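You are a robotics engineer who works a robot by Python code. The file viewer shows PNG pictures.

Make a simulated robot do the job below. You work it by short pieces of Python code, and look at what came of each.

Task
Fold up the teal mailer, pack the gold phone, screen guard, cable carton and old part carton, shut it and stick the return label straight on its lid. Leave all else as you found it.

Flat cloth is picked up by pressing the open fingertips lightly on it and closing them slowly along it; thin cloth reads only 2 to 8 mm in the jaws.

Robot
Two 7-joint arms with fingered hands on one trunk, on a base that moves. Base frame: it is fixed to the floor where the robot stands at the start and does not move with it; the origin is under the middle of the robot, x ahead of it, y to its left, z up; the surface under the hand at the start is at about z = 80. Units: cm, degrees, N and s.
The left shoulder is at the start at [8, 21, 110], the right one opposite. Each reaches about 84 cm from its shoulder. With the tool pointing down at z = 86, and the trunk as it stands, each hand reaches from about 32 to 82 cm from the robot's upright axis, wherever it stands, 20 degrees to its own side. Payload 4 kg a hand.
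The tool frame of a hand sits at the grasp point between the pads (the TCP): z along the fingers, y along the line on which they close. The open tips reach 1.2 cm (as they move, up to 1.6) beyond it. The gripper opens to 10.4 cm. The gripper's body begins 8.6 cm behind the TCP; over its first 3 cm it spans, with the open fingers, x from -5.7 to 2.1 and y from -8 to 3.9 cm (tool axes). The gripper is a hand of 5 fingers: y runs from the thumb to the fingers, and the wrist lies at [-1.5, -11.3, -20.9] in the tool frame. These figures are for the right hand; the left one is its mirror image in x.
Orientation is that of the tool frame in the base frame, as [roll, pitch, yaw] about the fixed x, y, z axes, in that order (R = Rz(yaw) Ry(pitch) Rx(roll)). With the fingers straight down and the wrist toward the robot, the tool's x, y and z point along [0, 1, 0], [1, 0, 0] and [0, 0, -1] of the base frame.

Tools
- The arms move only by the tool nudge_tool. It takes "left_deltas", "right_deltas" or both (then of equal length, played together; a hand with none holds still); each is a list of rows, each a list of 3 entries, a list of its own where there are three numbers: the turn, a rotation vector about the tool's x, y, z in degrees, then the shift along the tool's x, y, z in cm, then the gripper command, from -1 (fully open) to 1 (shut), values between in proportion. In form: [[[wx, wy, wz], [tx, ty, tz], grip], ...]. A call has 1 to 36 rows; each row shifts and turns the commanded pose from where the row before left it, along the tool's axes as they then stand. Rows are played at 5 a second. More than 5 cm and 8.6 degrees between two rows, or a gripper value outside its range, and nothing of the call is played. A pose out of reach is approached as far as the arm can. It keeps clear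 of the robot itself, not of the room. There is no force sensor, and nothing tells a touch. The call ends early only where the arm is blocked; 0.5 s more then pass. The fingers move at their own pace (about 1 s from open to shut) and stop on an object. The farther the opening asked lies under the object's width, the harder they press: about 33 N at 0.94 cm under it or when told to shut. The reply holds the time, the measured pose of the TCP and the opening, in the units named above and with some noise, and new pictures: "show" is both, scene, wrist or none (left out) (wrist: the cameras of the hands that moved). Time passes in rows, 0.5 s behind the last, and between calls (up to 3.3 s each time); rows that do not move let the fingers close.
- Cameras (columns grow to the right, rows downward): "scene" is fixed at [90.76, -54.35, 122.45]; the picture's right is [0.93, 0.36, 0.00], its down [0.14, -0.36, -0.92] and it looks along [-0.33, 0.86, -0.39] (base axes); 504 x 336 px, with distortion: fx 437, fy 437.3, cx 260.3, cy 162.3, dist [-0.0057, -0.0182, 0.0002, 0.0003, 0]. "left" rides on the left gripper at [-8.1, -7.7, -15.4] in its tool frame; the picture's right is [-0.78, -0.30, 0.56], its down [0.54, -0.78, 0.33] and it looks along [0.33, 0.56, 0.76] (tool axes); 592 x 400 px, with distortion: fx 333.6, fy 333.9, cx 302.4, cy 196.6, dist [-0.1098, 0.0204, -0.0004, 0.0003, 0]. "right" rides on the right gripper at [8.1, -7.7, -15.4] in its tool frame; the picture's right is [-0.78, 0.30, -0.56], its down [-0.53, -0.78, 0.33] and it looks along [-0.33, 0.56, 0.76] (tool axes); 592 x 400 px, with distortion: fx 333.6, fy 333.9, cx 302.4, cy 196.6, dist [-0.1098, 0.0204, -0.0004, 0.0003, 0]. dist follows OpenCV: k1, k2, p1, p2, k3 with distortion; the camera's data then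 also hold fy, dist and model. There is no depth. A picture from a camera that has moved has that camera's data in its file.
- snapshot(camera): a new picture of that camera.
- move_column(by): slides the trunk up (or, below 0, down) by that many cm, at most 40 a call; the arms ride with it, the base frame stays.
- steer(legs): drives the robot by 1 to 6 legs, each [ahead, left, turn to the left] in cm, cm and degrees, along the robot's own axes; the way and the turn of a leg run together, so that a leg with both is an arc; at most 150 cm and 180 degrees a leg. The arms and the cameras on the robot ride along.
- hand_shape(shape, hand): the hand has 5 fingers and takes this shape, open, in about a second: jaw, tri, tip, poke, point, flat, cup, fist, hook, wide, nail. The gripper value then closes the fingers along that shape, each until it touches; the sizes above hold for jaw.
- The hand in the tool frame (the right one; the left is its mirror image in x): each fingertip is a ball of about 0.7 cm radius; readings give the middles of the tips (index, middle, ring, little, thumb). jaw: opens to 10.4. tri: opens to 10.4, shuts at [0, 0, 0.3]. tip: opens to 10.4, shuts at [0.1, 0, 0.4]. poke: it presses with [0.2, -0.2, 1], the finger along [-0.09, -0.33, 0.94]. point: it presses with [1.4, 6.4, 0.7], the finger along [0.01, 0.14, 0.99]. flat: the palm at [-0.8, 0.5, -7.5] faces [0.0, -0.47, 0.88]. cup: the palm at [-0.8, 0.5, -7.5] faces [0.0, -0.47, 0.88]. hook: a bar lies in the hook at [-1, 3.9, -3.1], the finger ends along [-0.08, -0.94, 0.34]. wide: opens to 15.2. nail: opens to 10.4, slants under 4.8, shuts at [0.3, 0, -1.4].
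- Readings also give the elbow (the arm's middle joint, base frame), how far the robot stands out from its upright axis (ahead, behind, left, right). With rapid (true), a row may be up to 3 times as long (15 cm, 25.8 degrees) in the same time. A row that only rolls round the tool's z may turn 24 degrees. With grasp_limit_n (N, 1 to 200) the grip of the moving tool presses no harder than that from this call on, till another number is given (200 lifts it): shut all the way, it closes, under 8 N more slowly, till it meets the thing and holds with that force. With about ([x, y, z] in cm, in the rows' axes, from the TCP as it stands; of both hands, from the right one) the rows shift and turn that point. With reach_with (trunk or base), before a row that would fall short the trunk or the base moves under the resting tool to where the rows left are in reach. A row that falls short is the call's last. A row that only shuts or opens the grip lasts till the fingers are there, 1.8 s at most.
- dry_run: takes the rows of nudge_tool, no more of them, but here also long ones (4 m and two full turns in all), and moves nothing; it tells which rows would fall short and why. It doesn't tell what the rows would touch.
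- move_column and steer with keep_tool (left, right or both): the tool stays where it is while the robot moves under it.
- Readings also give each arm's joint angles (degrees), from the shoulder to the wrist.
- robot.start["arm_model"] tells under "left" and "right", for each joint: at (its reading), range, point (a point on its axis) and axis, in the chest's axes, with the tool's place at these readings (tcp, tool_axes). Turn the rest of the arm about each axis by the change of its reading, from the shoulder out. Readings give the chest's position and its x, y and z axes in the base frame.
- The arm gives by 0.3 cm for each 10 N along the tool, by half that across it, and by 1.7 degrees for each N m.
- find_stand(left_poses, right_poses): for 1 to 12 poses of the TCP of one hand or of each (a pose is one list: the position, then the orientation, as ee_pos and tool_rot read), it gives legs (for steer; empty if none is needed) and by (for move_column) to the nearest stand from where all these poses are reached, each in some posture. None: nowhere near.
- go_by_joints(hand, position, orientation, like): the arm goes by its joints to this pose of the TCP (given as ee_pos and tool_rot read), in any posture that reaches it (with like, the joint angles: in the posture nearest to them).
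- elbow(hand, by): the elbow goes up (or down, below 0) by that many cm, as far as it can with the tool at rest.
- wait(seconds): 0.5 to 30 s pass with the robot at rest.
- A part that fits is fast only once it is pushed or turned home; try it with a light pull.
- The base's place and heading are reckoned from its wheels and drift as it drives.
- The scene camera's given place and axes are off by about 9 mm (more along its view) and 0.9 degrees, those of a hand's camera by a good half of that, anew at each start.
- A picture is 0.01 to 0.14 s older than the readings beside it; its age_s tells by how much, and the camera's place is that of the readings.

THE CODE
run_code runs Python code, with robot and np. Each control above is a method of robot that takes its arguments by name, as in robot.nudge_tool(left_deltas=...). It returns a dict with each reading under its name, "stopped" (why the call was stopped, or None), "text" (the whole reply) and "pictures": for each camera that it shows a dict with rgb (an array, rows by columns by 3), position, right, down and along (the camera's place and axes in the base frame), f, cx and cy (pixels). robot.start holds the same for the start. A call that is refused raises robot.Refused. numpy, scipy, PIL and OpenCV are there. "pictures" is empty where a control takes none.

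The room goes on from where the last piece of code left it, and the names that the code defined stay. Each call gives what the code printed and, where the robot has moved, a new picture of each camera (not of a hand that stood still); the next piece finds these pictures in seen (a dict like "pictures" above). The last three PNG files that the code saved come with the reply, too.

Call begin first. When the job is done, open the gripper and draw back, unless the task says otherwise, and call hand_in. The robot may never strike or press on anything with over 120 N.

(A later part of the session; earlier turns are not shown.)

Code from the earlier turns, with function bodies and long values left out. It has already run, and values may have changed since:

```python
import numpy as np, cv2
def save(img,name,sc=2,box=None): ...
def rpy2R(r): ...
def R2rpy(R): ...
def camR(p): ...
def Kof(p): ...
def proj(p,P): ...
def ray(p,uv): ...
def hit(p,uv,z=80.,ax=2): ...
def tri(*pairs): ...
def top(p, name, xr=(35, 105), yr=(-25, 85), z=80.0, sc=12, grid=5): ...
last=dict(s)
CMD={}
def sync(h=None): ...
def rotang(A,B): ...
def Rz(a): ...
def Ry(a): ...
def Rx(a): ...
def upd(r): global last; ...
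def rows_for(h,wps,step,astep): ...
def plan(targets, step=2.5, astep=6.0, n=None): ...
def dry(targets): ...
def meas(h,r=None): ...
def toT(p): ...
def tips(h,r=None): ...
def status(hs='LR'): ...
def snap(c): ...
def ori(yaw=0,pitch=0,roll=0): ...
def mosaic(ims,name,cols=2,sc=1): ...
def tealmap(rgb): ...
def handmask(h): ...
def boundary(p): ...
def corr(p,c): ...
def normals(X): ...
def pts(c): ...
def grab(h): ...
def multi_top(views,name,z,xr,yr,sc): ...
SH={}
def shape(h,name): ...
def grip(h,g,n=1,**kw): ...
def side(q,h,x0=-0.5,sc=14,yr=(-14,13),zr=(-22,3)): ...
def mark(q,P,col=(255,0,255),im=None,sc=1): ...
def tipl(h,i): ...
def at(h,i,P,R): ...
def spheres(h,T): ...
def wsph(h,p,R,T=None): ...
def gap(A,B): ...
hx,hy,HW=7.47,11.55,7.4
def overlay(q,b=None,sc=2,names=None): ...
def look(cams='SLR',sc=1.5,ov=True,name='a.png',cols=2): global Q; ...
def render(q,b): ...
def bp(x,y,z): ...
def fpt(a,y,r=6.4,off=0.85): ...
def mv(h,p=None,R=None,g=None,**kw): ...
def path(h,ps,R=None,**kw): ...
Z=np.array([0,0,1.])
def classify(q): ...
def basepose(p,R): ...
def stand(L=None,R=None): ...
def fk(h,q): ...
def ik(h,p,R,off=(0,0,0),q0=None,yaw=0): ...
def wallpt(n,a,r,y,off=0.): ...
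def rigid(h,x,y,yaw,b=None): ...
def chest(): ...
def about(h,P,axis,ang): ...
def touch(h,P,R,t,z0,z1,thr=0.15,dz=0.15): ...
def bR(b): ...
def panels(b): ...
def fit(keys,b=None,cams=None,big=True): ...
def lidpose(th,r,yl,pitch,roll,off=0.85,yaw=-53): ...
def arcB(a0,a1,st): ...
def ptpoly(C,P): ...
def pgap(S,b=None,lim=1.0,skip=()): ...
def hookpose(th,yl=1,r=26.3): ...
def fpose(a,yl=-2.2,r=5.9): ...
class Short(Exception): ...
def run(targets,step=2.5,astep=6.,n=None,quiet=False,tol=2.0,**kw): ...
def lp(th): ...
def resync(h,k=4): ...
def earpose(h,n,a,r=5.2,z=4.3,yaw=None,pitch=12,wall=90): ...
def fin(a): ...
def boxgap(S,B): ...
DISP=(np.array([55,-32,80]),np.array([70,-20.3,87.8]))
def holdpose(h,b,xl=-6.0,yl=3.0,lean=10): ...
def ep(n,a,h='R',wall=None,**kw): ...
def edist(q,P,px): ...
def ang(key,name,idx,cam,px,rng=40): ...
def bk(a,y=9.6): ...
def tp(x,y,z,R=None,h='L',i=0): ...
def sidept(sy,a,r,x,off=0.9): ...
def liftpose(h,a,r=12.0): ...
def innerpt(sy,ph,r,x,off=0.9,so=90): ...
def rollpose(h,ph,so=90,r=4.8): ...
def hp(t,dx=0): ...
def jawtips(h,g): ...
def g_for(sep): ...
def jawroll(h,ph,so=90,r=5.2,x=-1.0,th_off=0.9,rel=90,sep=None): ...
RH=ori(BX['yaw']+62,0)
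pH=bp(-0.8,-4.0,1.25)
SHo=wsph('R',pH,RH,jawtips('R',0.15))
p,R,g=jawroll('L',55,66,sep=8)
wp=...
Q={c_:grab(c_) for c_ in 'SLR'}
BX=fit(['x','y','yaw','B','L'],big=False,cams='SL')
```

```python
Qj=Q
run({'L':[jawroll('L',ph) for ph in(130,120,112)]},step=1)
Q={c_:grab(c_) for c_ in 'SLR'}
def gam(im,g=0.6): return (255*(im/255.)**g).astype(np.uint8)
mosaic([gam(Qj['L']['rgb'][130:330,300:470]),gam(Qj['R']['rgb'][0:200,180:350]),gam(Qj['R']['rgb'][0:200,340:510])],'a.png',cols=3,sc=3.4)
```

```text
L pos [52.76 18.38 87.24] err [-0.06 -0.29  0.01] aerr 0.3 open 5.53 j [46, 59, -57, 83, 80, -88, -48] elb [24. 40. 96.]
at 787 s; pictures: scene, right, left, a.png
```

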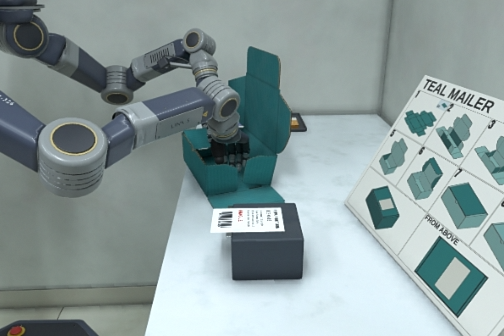

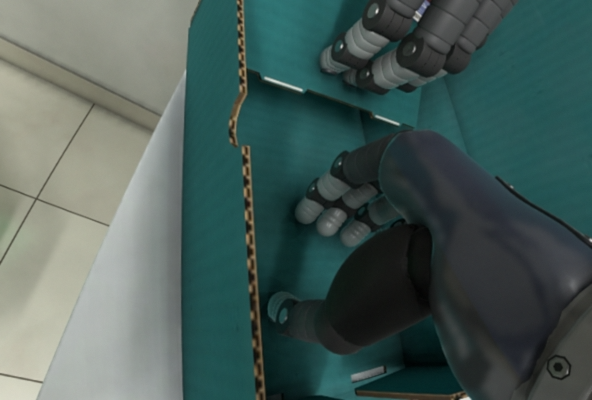

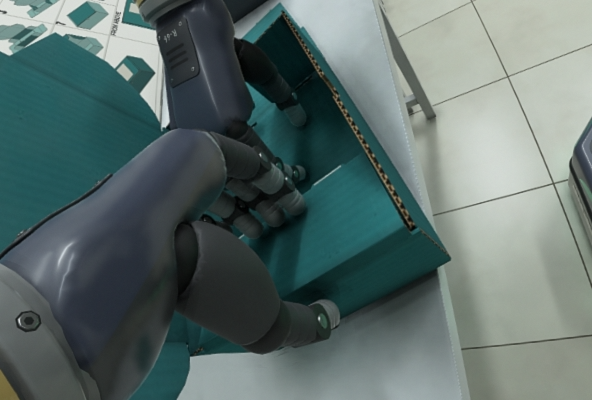

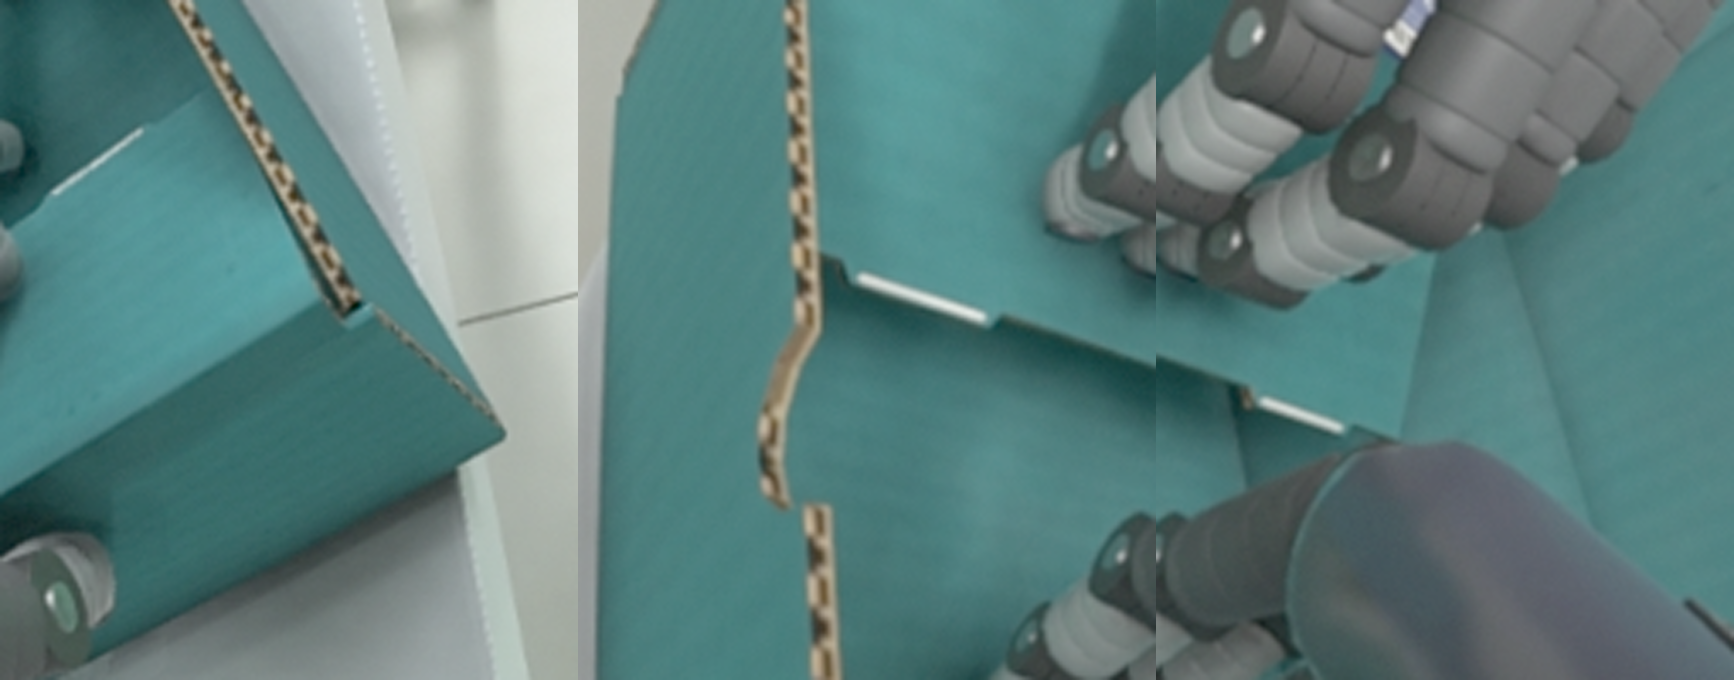

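```python
wp=[jawroll('L',ph) for ph in(100,88)]+[jawroll('L',80,80,sep=8),jawroll('L',70,66,sep=8),jawroll('L',52,64,sep=8)]
run({'L':wp},step=1.2,quiet=True)
BX.update(SL=70,PL=40,IL=40); Q={c_:grab(c_) for c_ in 'SLR'}; BX=fit(['x','y','yaw','B','L'],big=False,cams='SL')
mosaic([gam(cv2.resize(Q['R']['rgb'][0:150,170:470],None,fx=4,fy=4,interpolation=cv2.INTER_CUBIC)),gam(overlay(Q['R'],sc=4,names=('FL','BL','base','F','B'))[0:600,680:1880])],'a.png',cols=1,sc=0.85)
```

```text
fit 1883 {'x': 56.6, 'y': 10.2, 'yaw': 17.7, 'B': 79.1, 'L': 7.0}
at 790 s; pictures: scene, left, a.png
```

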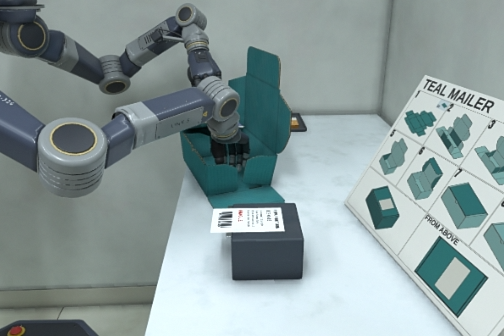

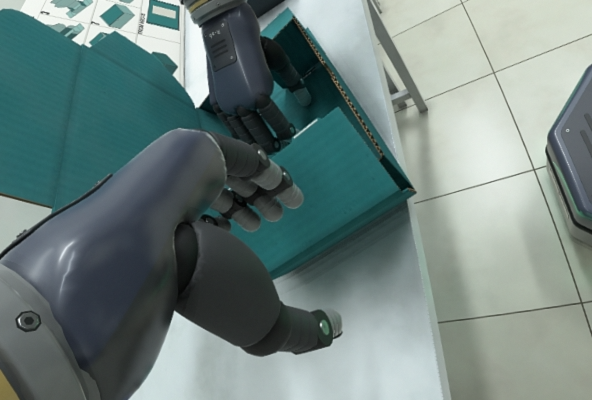

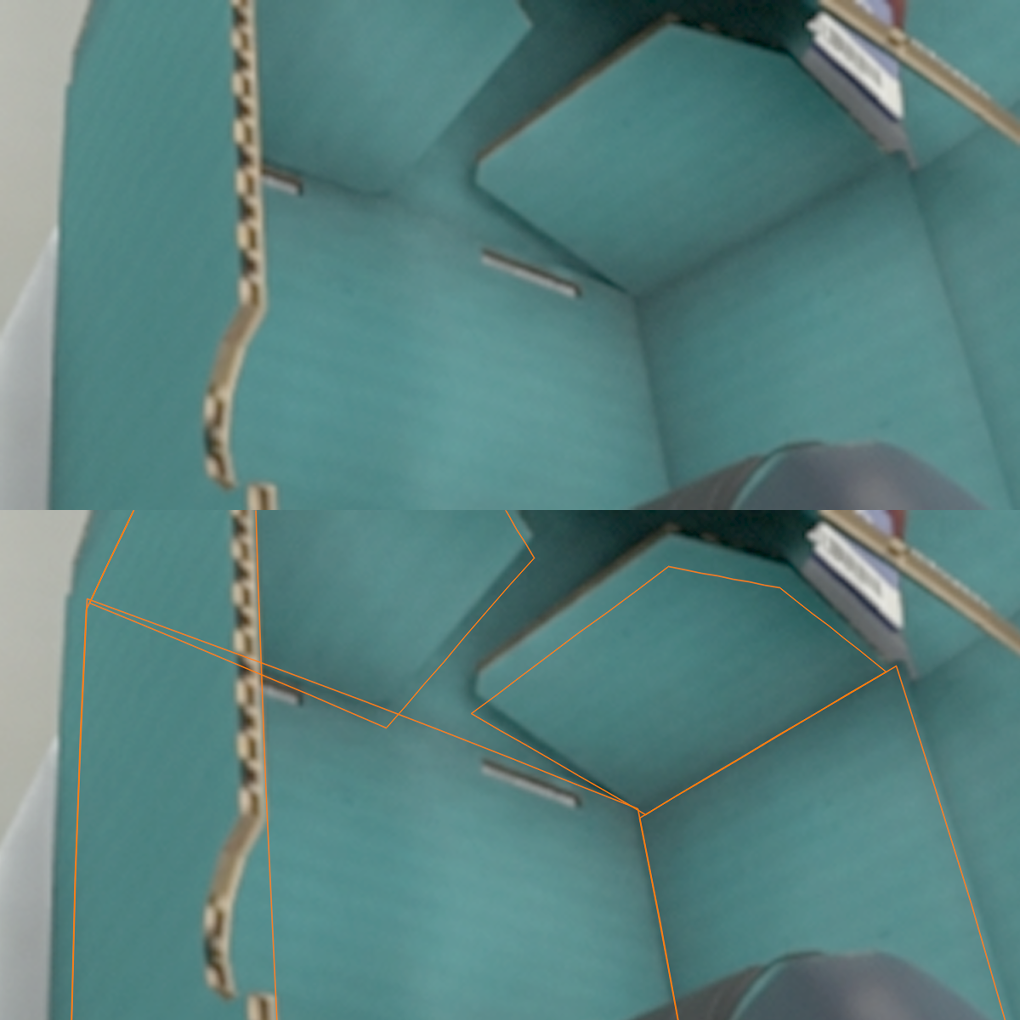

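```python
wp=[jawroll('L',68,68,sep=8),jawroll('L',78,74,sep=8),jawroll('L',82,82,sep=8)]+[jawroll('L',ph) for ph in(88,95,102,108)]
run({'L':wp},step=0.8)
for ph in(112,115,118,121):
    run({'L':[jawroll('L',ph)]},quiet=True); print(ph,meas('L')[0]-CMD['L'][0],last['left_opening'])
    if meas('L')[0][2]-CMD['L'][0][2]>0.3: break
p,R=CMD['R']; run({'R':[(p+1.5*Z,R,None),(p+np.array([0,-2,10]),R,None),(np.array([46,-8,97]),ori(55,20),-1)]},step=2,astep=7)
status('L')
Q={c_:grab(c_) for c_ in 'SLR'}; BX.update(SL=90,PL=58,IL=58); BX=fit(['x','y','yaw','B','L'],big=False)
save(gam(Q['R']['rgb']),'a.png',3.5,(60,0,400,220))
```

```text
L pos [52.59 18.42 88.  ] err [-0.23 -0.31  0.39] aerr 0.6 open 4.96 j [46, 60, -56, 83, 80, -89, -47] elb [24. 40. 96.]
112 [-0.04 -0.43  0.61] 5.18
R pos [45.83 -7.96 96.75] err [-0.17  0.04 -0.25] aerr 0.6 open 9.66 j [54, 58, -64, 117, 74, -67, -7] elb [ 20. -42.  95.]
L pos [52.86 18.28 87.73] err [ 0.02 -0.4   0.5 ] aerr 0.8 open 5.48 j [46, 59, -56, 82, 80, -88, -48] elb [24. 40. 96.]
fit 4585 {'x': 56.6, 'y': 10.3, 'yaw': 17.3, 'B': 82.0, 'L': 6.6}
at 800 s; pictures: scene, right, left, a.png
```

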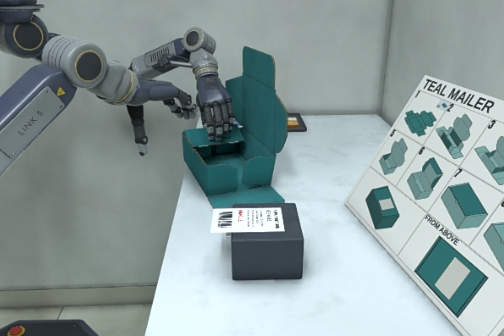

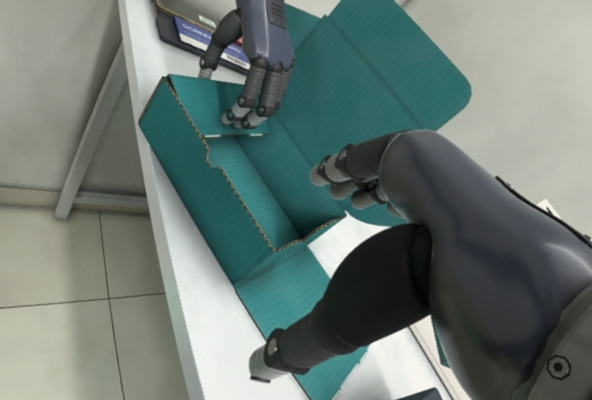

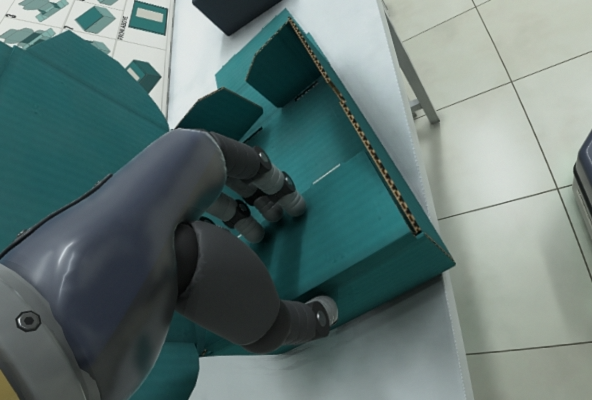

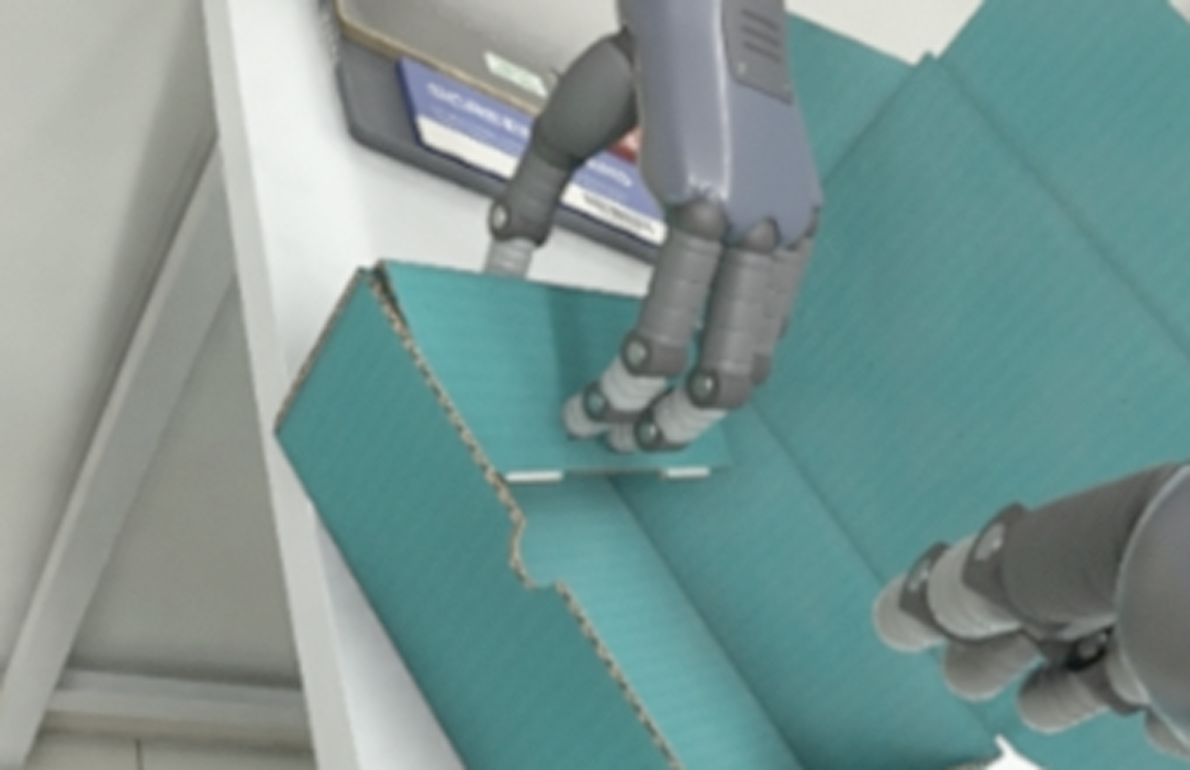

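```python
ql=Q['L']
def crop(q,box,sc=7,g=0.6): return gam(cv2.resize(q['rgb'][box[1]:box[3],box[0]:box[2]],None,fx=sc,fy=sc,interpolation=cv2.INTER_LANCZOS4),g)
mosaic([crop(ql,(350,150,460,280),6),crop(ql,(165,290,275,400),6,0.45)],'a.png')
print(((tips('L')-bp(0,0,0))@Rz(BX['yaw'])))
BX['F']=ang('F','F',(1,2),'L',[(385,180),(410,222)]); ang('F','F',(1,2),'R',[(240,202),(185,115)])
X_,e=tri((Q['L'],(418,233)),(Q['R'],(166,79))); print((X_-bp(0,0,0))@Rz(BX['yaw']),e)
X_,e=tri((Q['L'],(455,264)),(Q['R'],(139,123))); print((X_-bp(0,0,0))@Rz(BX['yaw']),e)
X_,e=tri((Q['L'],(340,165)),(Q['R'],(205,136))); print((X_-bp(0,0,0))@Rz(BX['yaw']),e)
```

```text
[[-1.79  5.52  7.35]
 [-0.07  4.74  7.28]
 [ 1.51  5.7   7.61]
 [ 3.08  5.49  8.88]
 [-1.23 12.18  7.24]]
F = 90.5 px 0.9
F = 88.5 px 0.4
[-7.33 11.14  7.23] [0.17, 0.17]
[-7.48 11.42 -0.26] [0.19, 0.19]
[-4.99  3.92  5.69] [0.11, 0.11]
at 800 s; pictures: a.png
```

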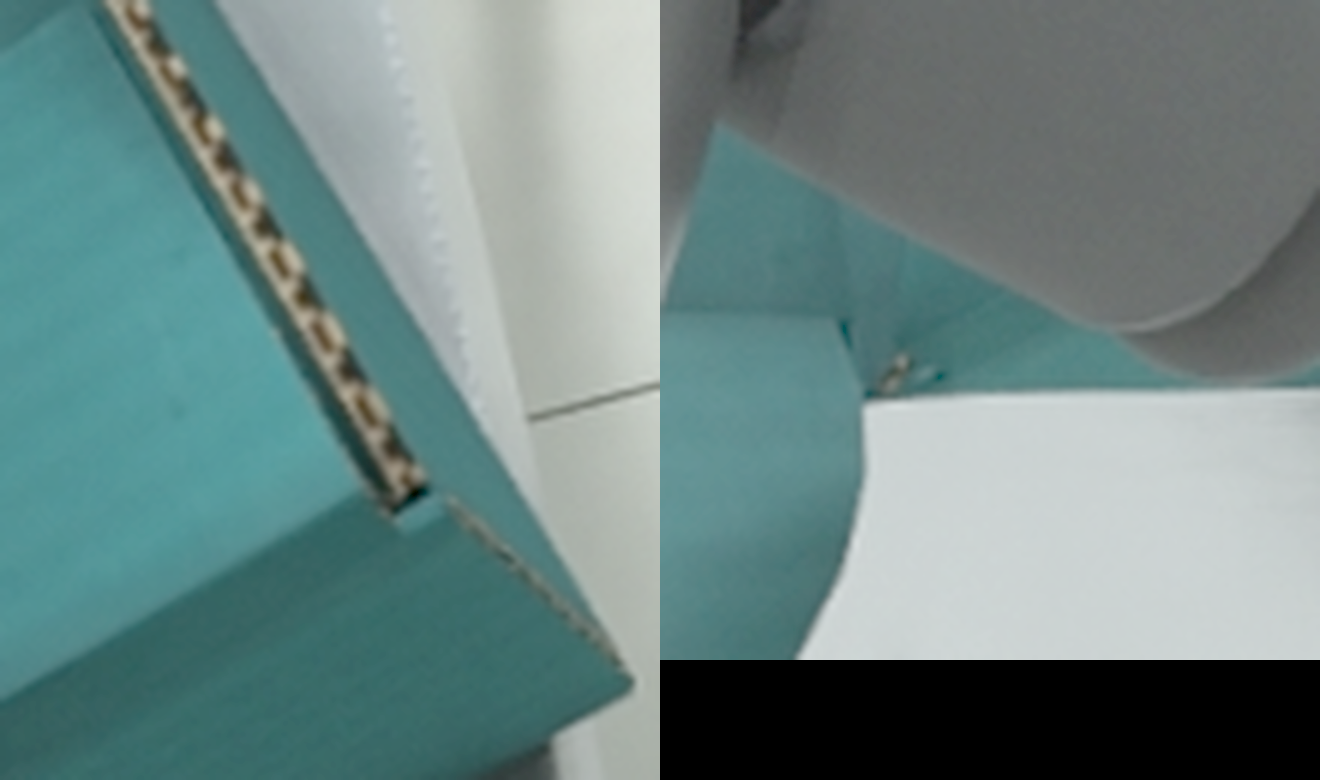

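```python
qs=[grab('S') for i in range(6)]; avg=np.mean([q['rgb'].astype(float) for q in qs],0).astype(np.uint8)
im1=crop({'rgb':avg},(175,105,295,205),6,0.5)
p,R=np.array([40,2,90.]),ori(50,45)
S=wsph('R',p,R); print(pgap(S,BX,2),gap(S,wsph('L',*meas('L'))),dry({'R':[(p,R,None)]}).split('\n')[0])
mv('R',p,R); q=grab('R'); Q['R']=q; u=proj(q,bp(-4,9,6))[0].astype(int); print(u,(q['position']-bp(0,0,0))@Rz(BX['yaw']))
mosaic([im1,crop(q,(max(u[0]-60,0),max(u[1]-50,0),u[0]+60,u[1]+50),6,0.55)],'a.png')
```

```text
{} (np.float64(11.3), (27, 18)) every row is in reach
R pos [39.91  1.95 89.84] err [-0.09 -0.05 -0.16] aerr 0.6 open 9.66 j [95, 27, -126, 125, 44, -26, -22] elb [  4. -35.  86.]
[237 190] [-37.12  -4.89  15.06]
at 808 s; pictures: scene, right, a.png
```

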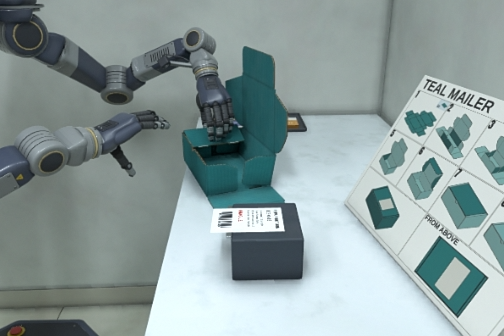

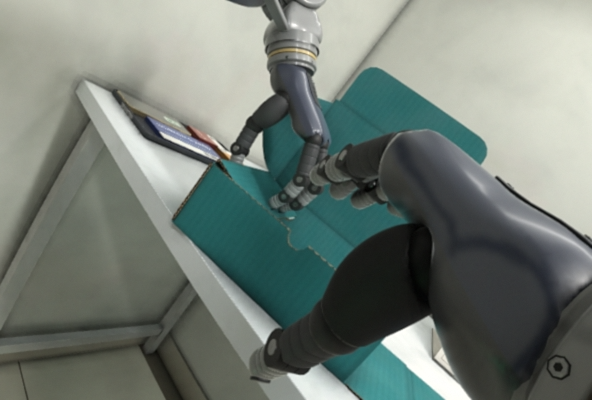

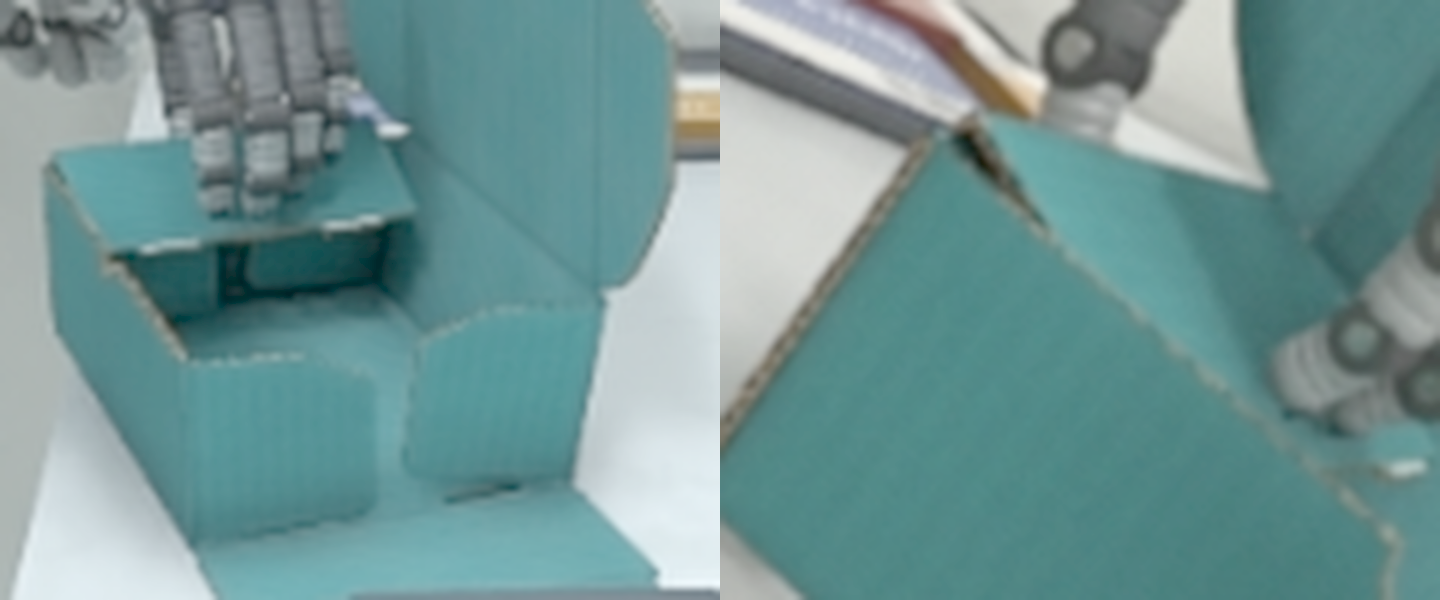

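```python
run({'L':[jawroll('L',104),jawroll('L',96,x=-2.2)]},step=0.6)
mv('R',[46,-8,95],ori(55,25),quiet=True); shape('R','flat'); grip('R',1); upd(robot.wait(seconds=0.5)); tF=tipl('R',1)
Q={c_:grab(c_) for c_ in 'SLR'}; BX=fit(['x','y','yaw','B','L'],big=False); BX['BR']=ang('BR','BR',(2,3),'L',[(218,88)]) if False else 93
RF=ori(BX['yaw']+45,19)
def fl(z,x=4.5): return (bp(x,-9.6,z)-RF@tF,RF,None)
for z in(10,7.2):
    S=wsph('R',*fl(z)[:2]); print(pgap(S,dict(BX,B=90),0.6),boxgap(S,DISP),gap(S,wsph('L',*meas('L')))[0])
print(dry({'R':[fl(12,3),fl(7)]}).split('\n')[0])
run({'R':[fl(12,3),fl(9,4.8)]},step=2.5); look('LR',sc=1)
```

```text
L pos [51.67 18.32 88.59] err [-0.01 -0.37 -0.18] aerr 0.6 open 5.93 j [47, 60, -56, 86, 80, -90, -45] elb [23. 40. 96.]
fit 5379 {'x': 56.6, 'y': 10.2, 'yaw': 17.7, 'B': 82.1, 'L': 6.6}
{} (6.2, 'fl1') 10.8
{'FR': (0.3, 'th2'), 'BR': (-0.0, 'rg5')} (3.8, 'fl1') 11.6
every row is in reach
R pos [58.82 -5.46 83.91] err [-0.05 -0.09  0.  ] aerr 0.5 open 9.58 j [36, 53, -65, 76, 83, -55, -44] elb [ 25. -37.  93.]
at 819 s; pictures: scene, right, left, a.png
```

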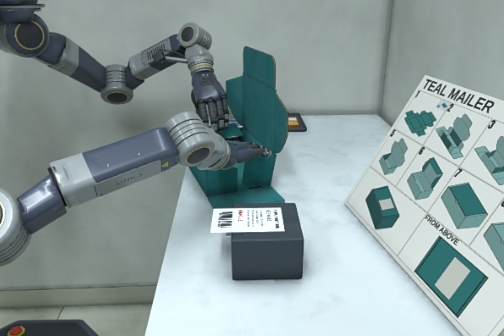

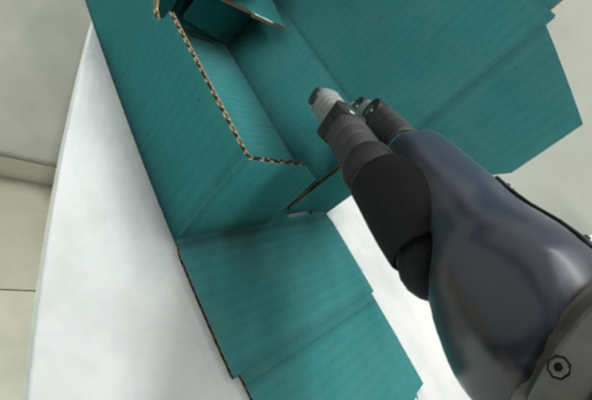

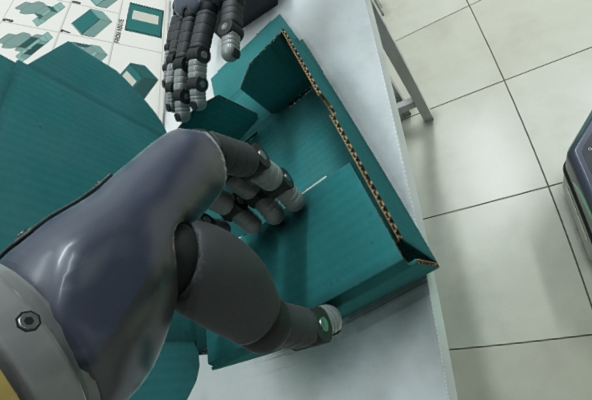

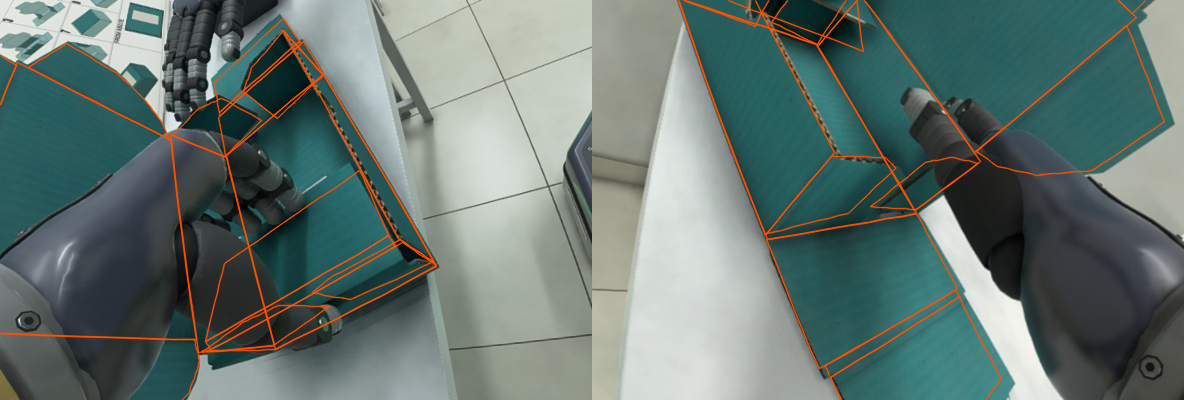

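```python
status()
print(BX)
look('SLR',2)
```

```text
L pos [51.67 18.34 88.63] err [-0.01 -0.36 -0.14] aerr 0.6 open 6.14 j [47, 59, -56, 86, 80, -90, -45] elb [23. 40. 96.]
R pos [58.82 -5.46 83.91] err [-0.05 -0.09  0.  ] aerr 0.5 open 9.58 j [36, 53, -65, 76, 83, -55, -44] elb [ 25. -37.  93.]
{'x': 56.580994428666045, 'y': 10.228078790339163, 'yaw': 17.6978974032157, 'F': 90.5, 'B': 82.07840144585958, 'L': 6.610636069067805, 'T': 6.058406577393005, 'DL': 29.928349344459605, 'DR': 0, 'FL': 94, 'FR': 95, 'BL': 94, 'BR': 93, 'SL': 90, 'SR': -2, 'PL': 58, 'PR': 0, 'IL': 58, 'IR': 0, 'z': 0, 'tilt': 0, 'roll': 0}
at 819 s; pictures: none, as the robot has not moved
```

View /tmp/a.png

```text
The path /tmp/a.png does not exist. Please provide a valid path.
```

View /workdir/runs/start0/a.png

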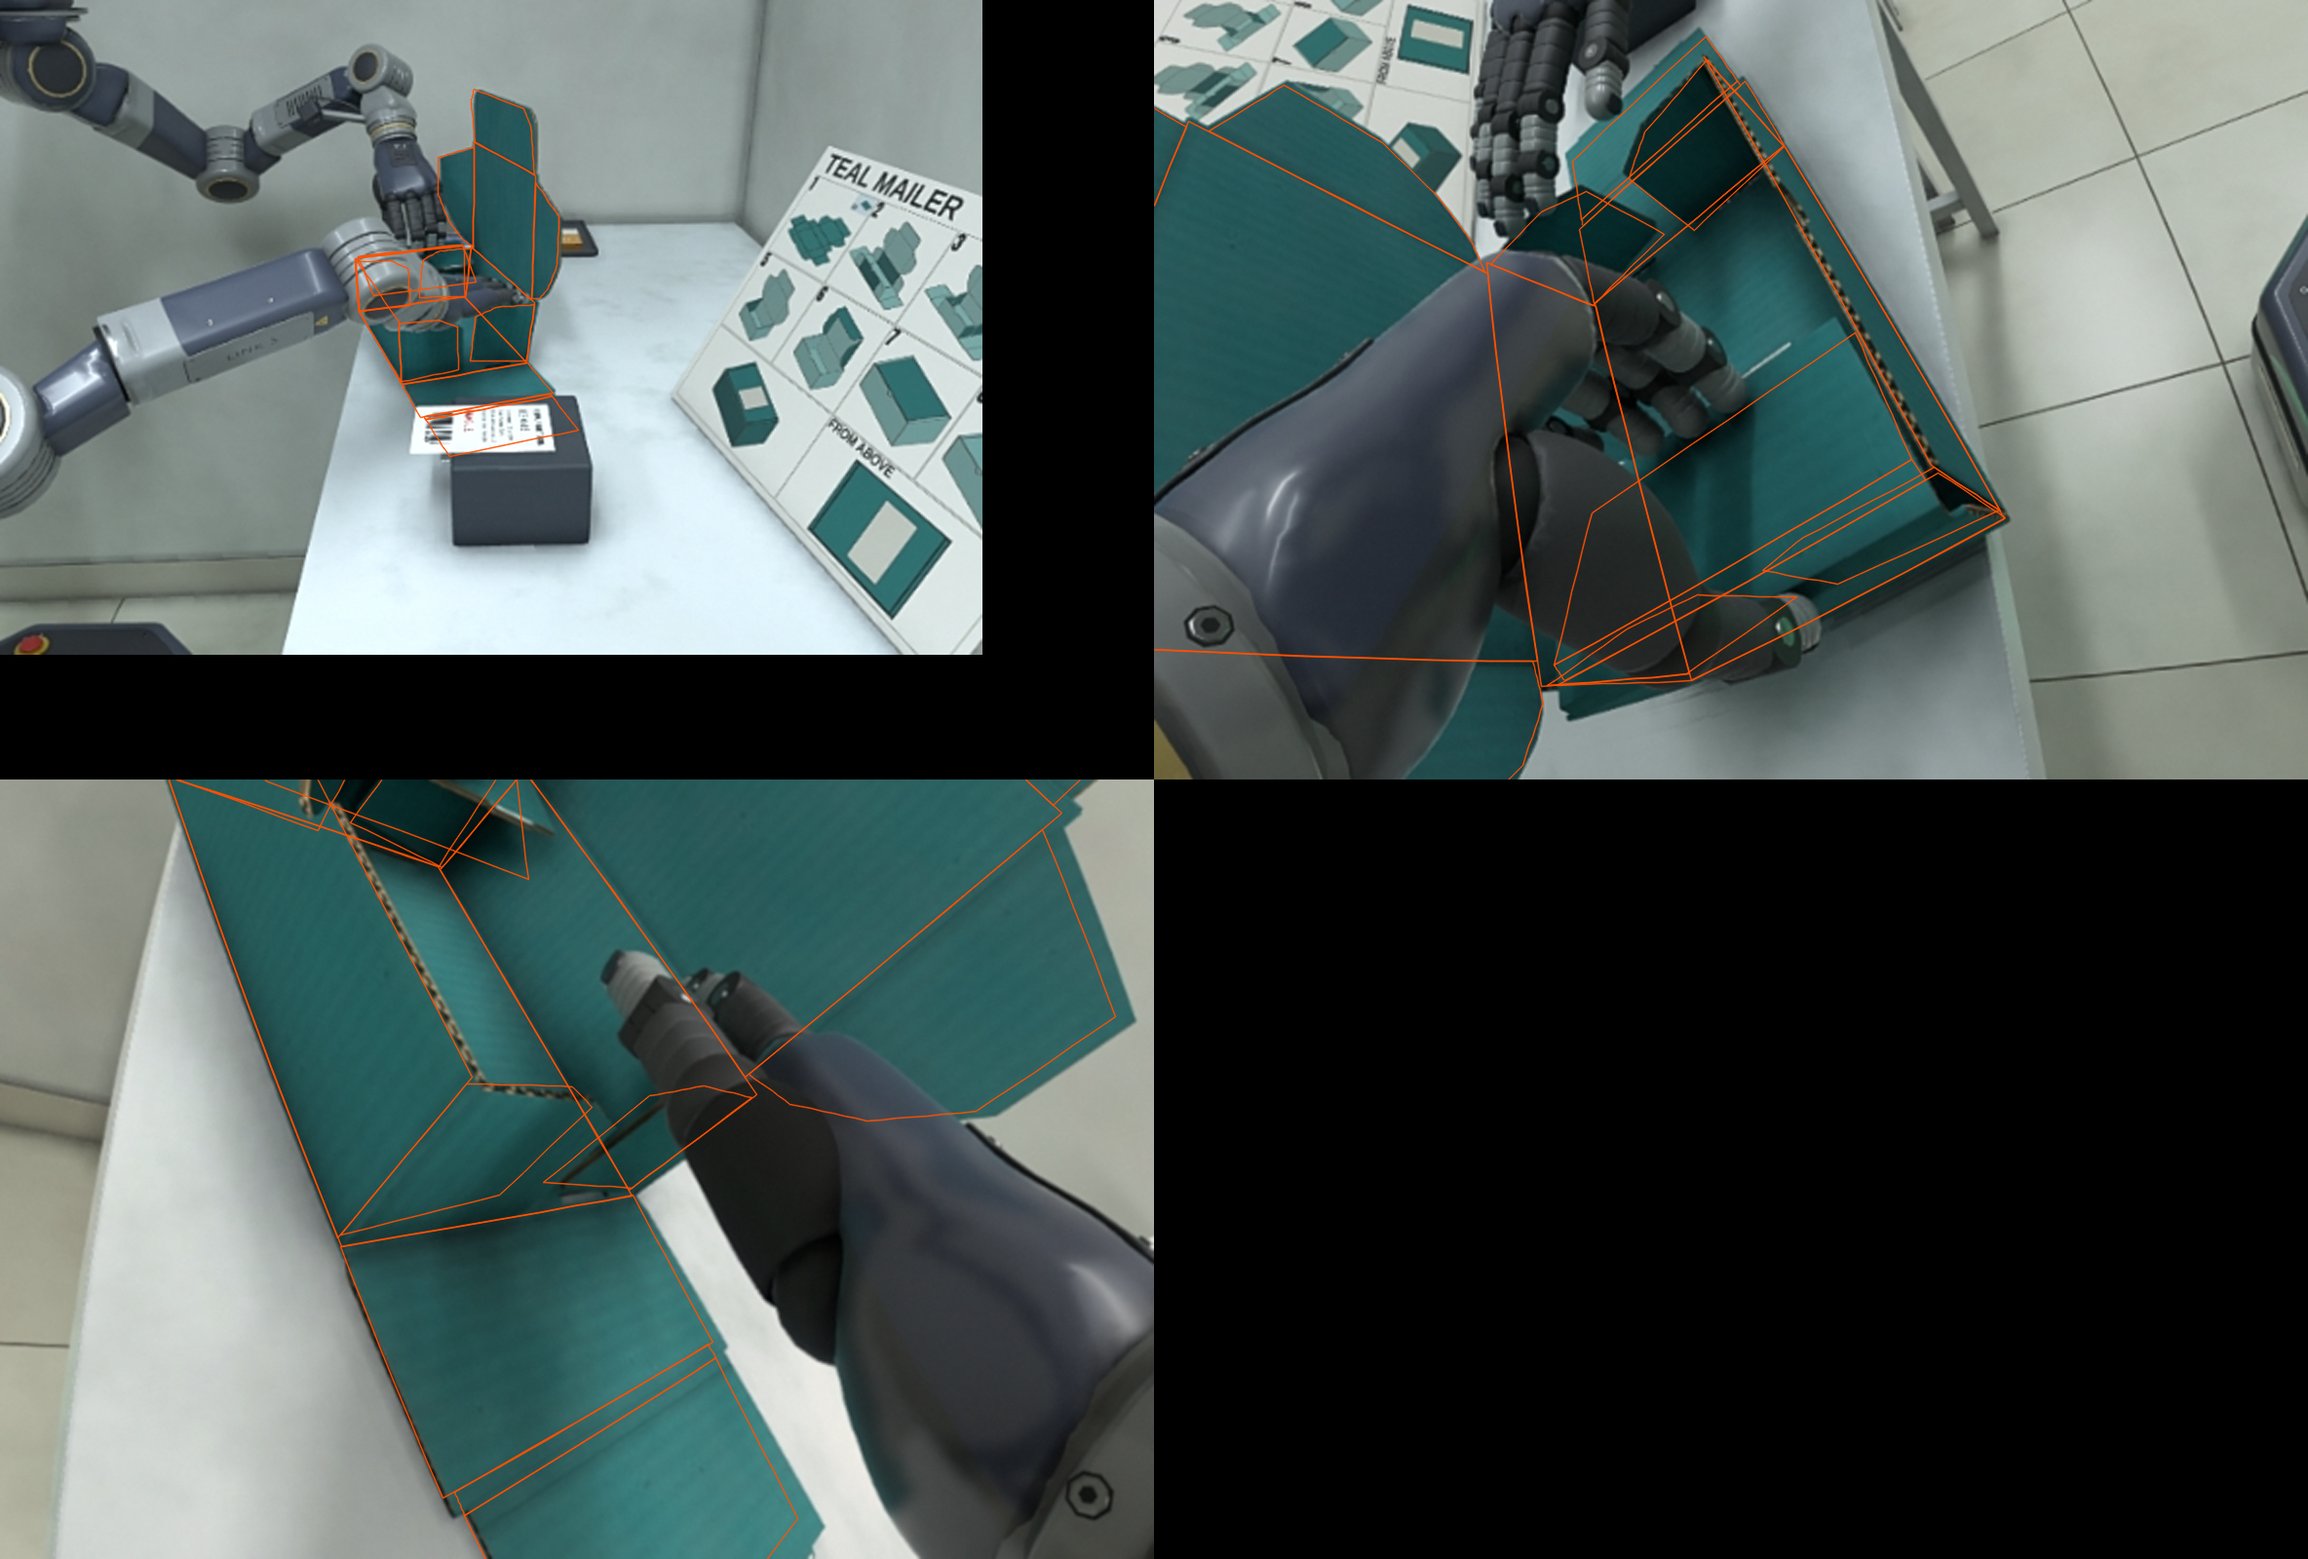

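```python
print(tF, np.round(tips('R'),1))
for z in (8.2,7.6,7.2):
    mv('R',*fl(z,4.6),step=0.5)
look('SLR',1.5,ov=False)
BX2=fit(['x','y','yaw','B','L'],big=False)
```

```text
[-0.99 10.61 -1.89] [[61.5  2.5 89.5]
 [64.   2.4 89.2]
 [65.5  0.6 89.5]
 [66.3 -2.6 89.9]
 [56.9 -0.1 90.3]]
R pos [58.6  -5.43 83.03] err [-0.09  0.01 -0.08] aerr 0.5 open 9.58 j [36, 52, -65, 76, 83, -55, -45] elb [ 24. -36.  93.]
R pos [58.69 -5.54 82.49] err [ 0.01 -0.1  -0.02] aerr 0.5 open 9.58 j [36, 52, -65, 76, 83, -54, -46] elb [ 24. -36.  93.]
R pos [58.55 -5.38 82.14] err [-0.13  0.05  0.03] aerr 0.5 open 9.58 j [36, 52, -66, 76, 84, -53, -46] elb [ 24. -36.  93.]
fit 6029 {'x': 56.6, 'y': 10.1, 'yaw': 17.9, 'B': 82.2, 'L': 6.4}
at 822 s; pictures: scene, right, a.png
```

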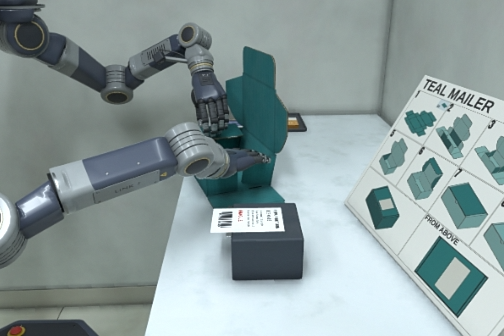

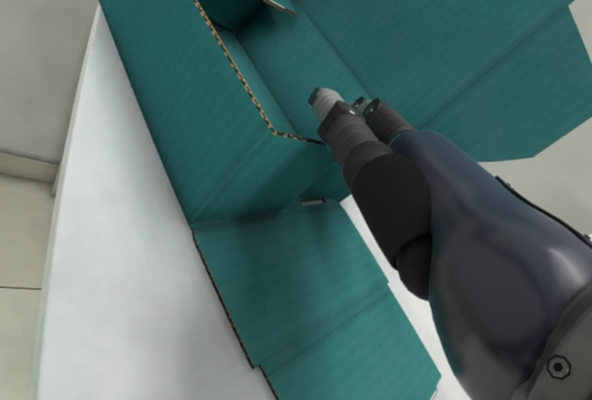

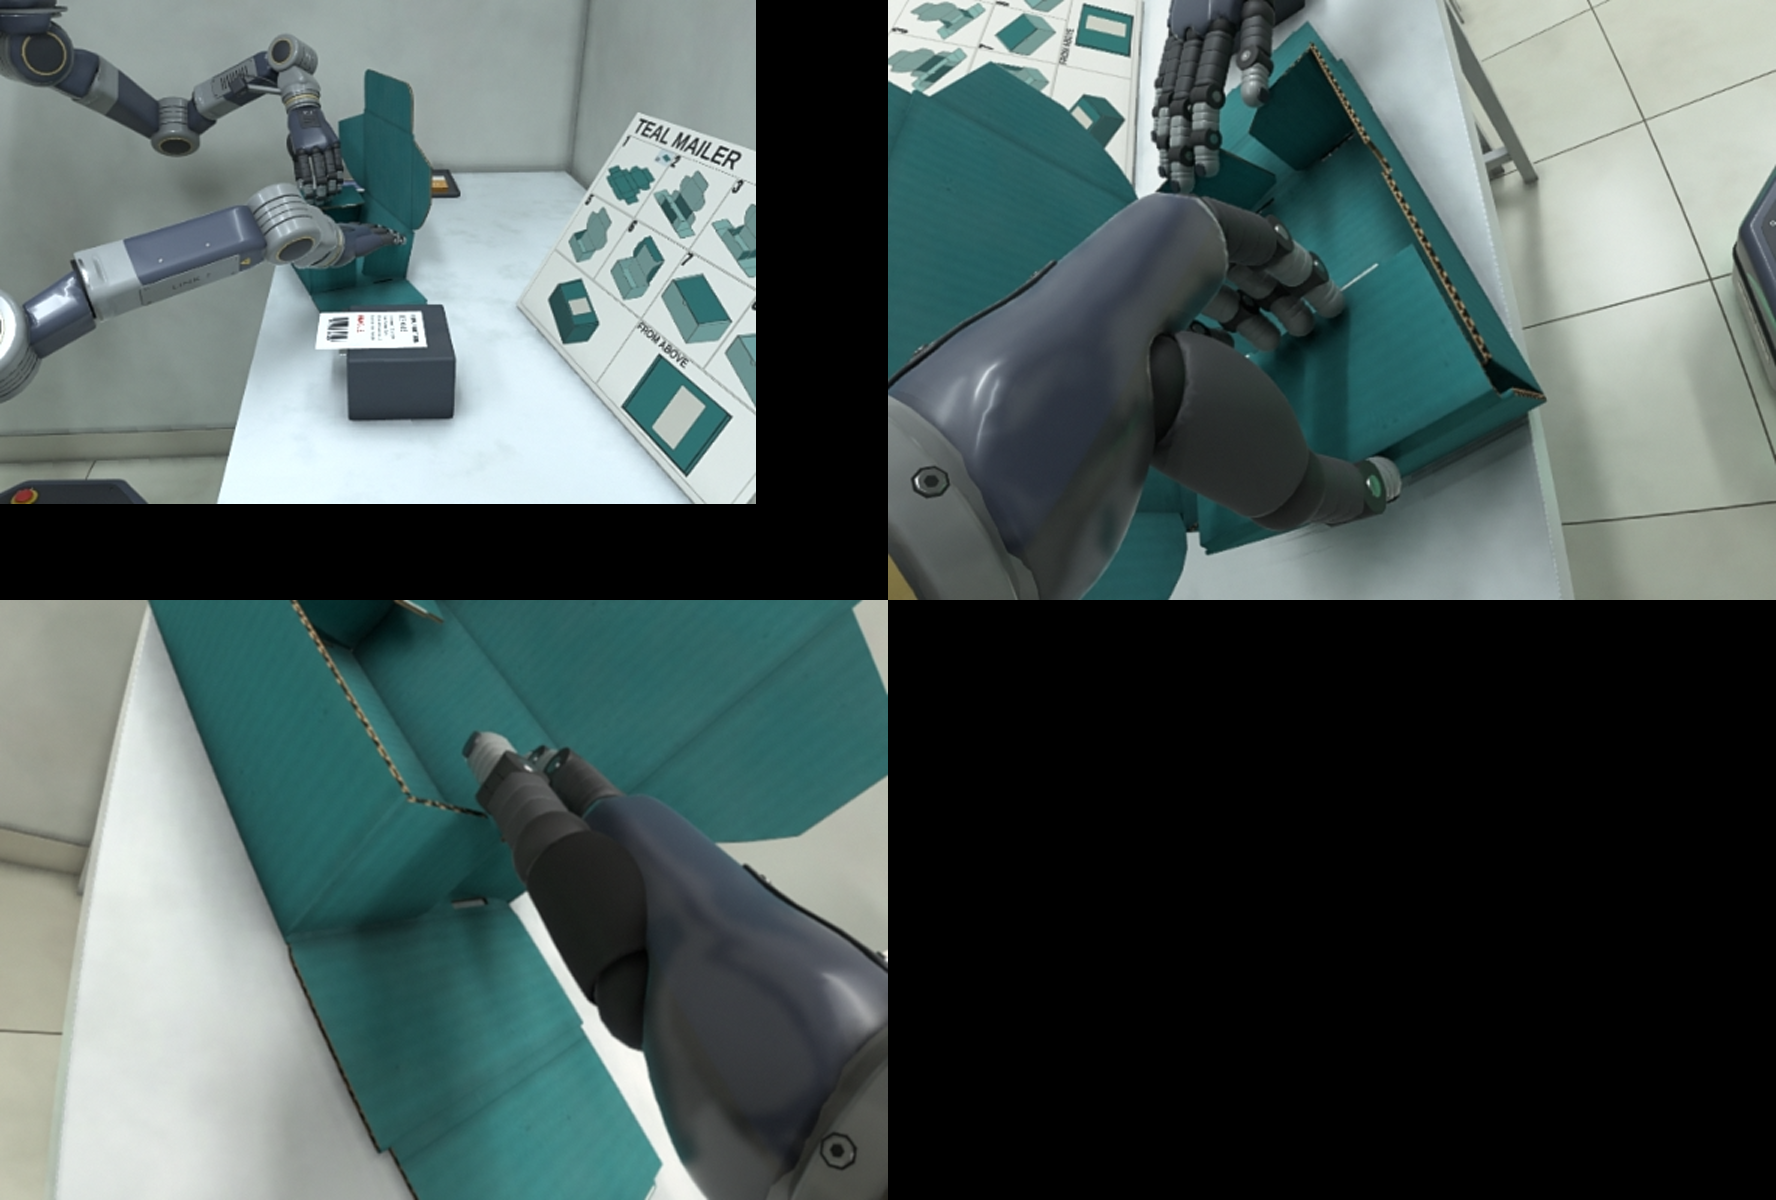

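```python
a=crop(Q['L'],(160,70,320,190),6); b=crop(Q['S'],(180,110,300,210),7); 
o=overlay(Q['L'],BX2,sc=6)[70*6:190*6,160*6:320*6]; o2=overlay(Q['S'],BX2,sc=7)[110*7:210*7,180*7:300*7]
mosaic([a,b,gam(o,0.6),gam(o2,0.6)],'b.png')
print(np.round((tips('R')-bp(0,0,0))@Rz(BX['yaw']),1))
```

```text
[[  2.1  -8.8   7.5]
 [  4.4  -9.6   7.4]
 [  5.4 -11.9   7.5]
 [  5.1 -15.1   8. ]
 [ -3.1  -9.8   8.3]]
at 822 s; pictures: b.png
```

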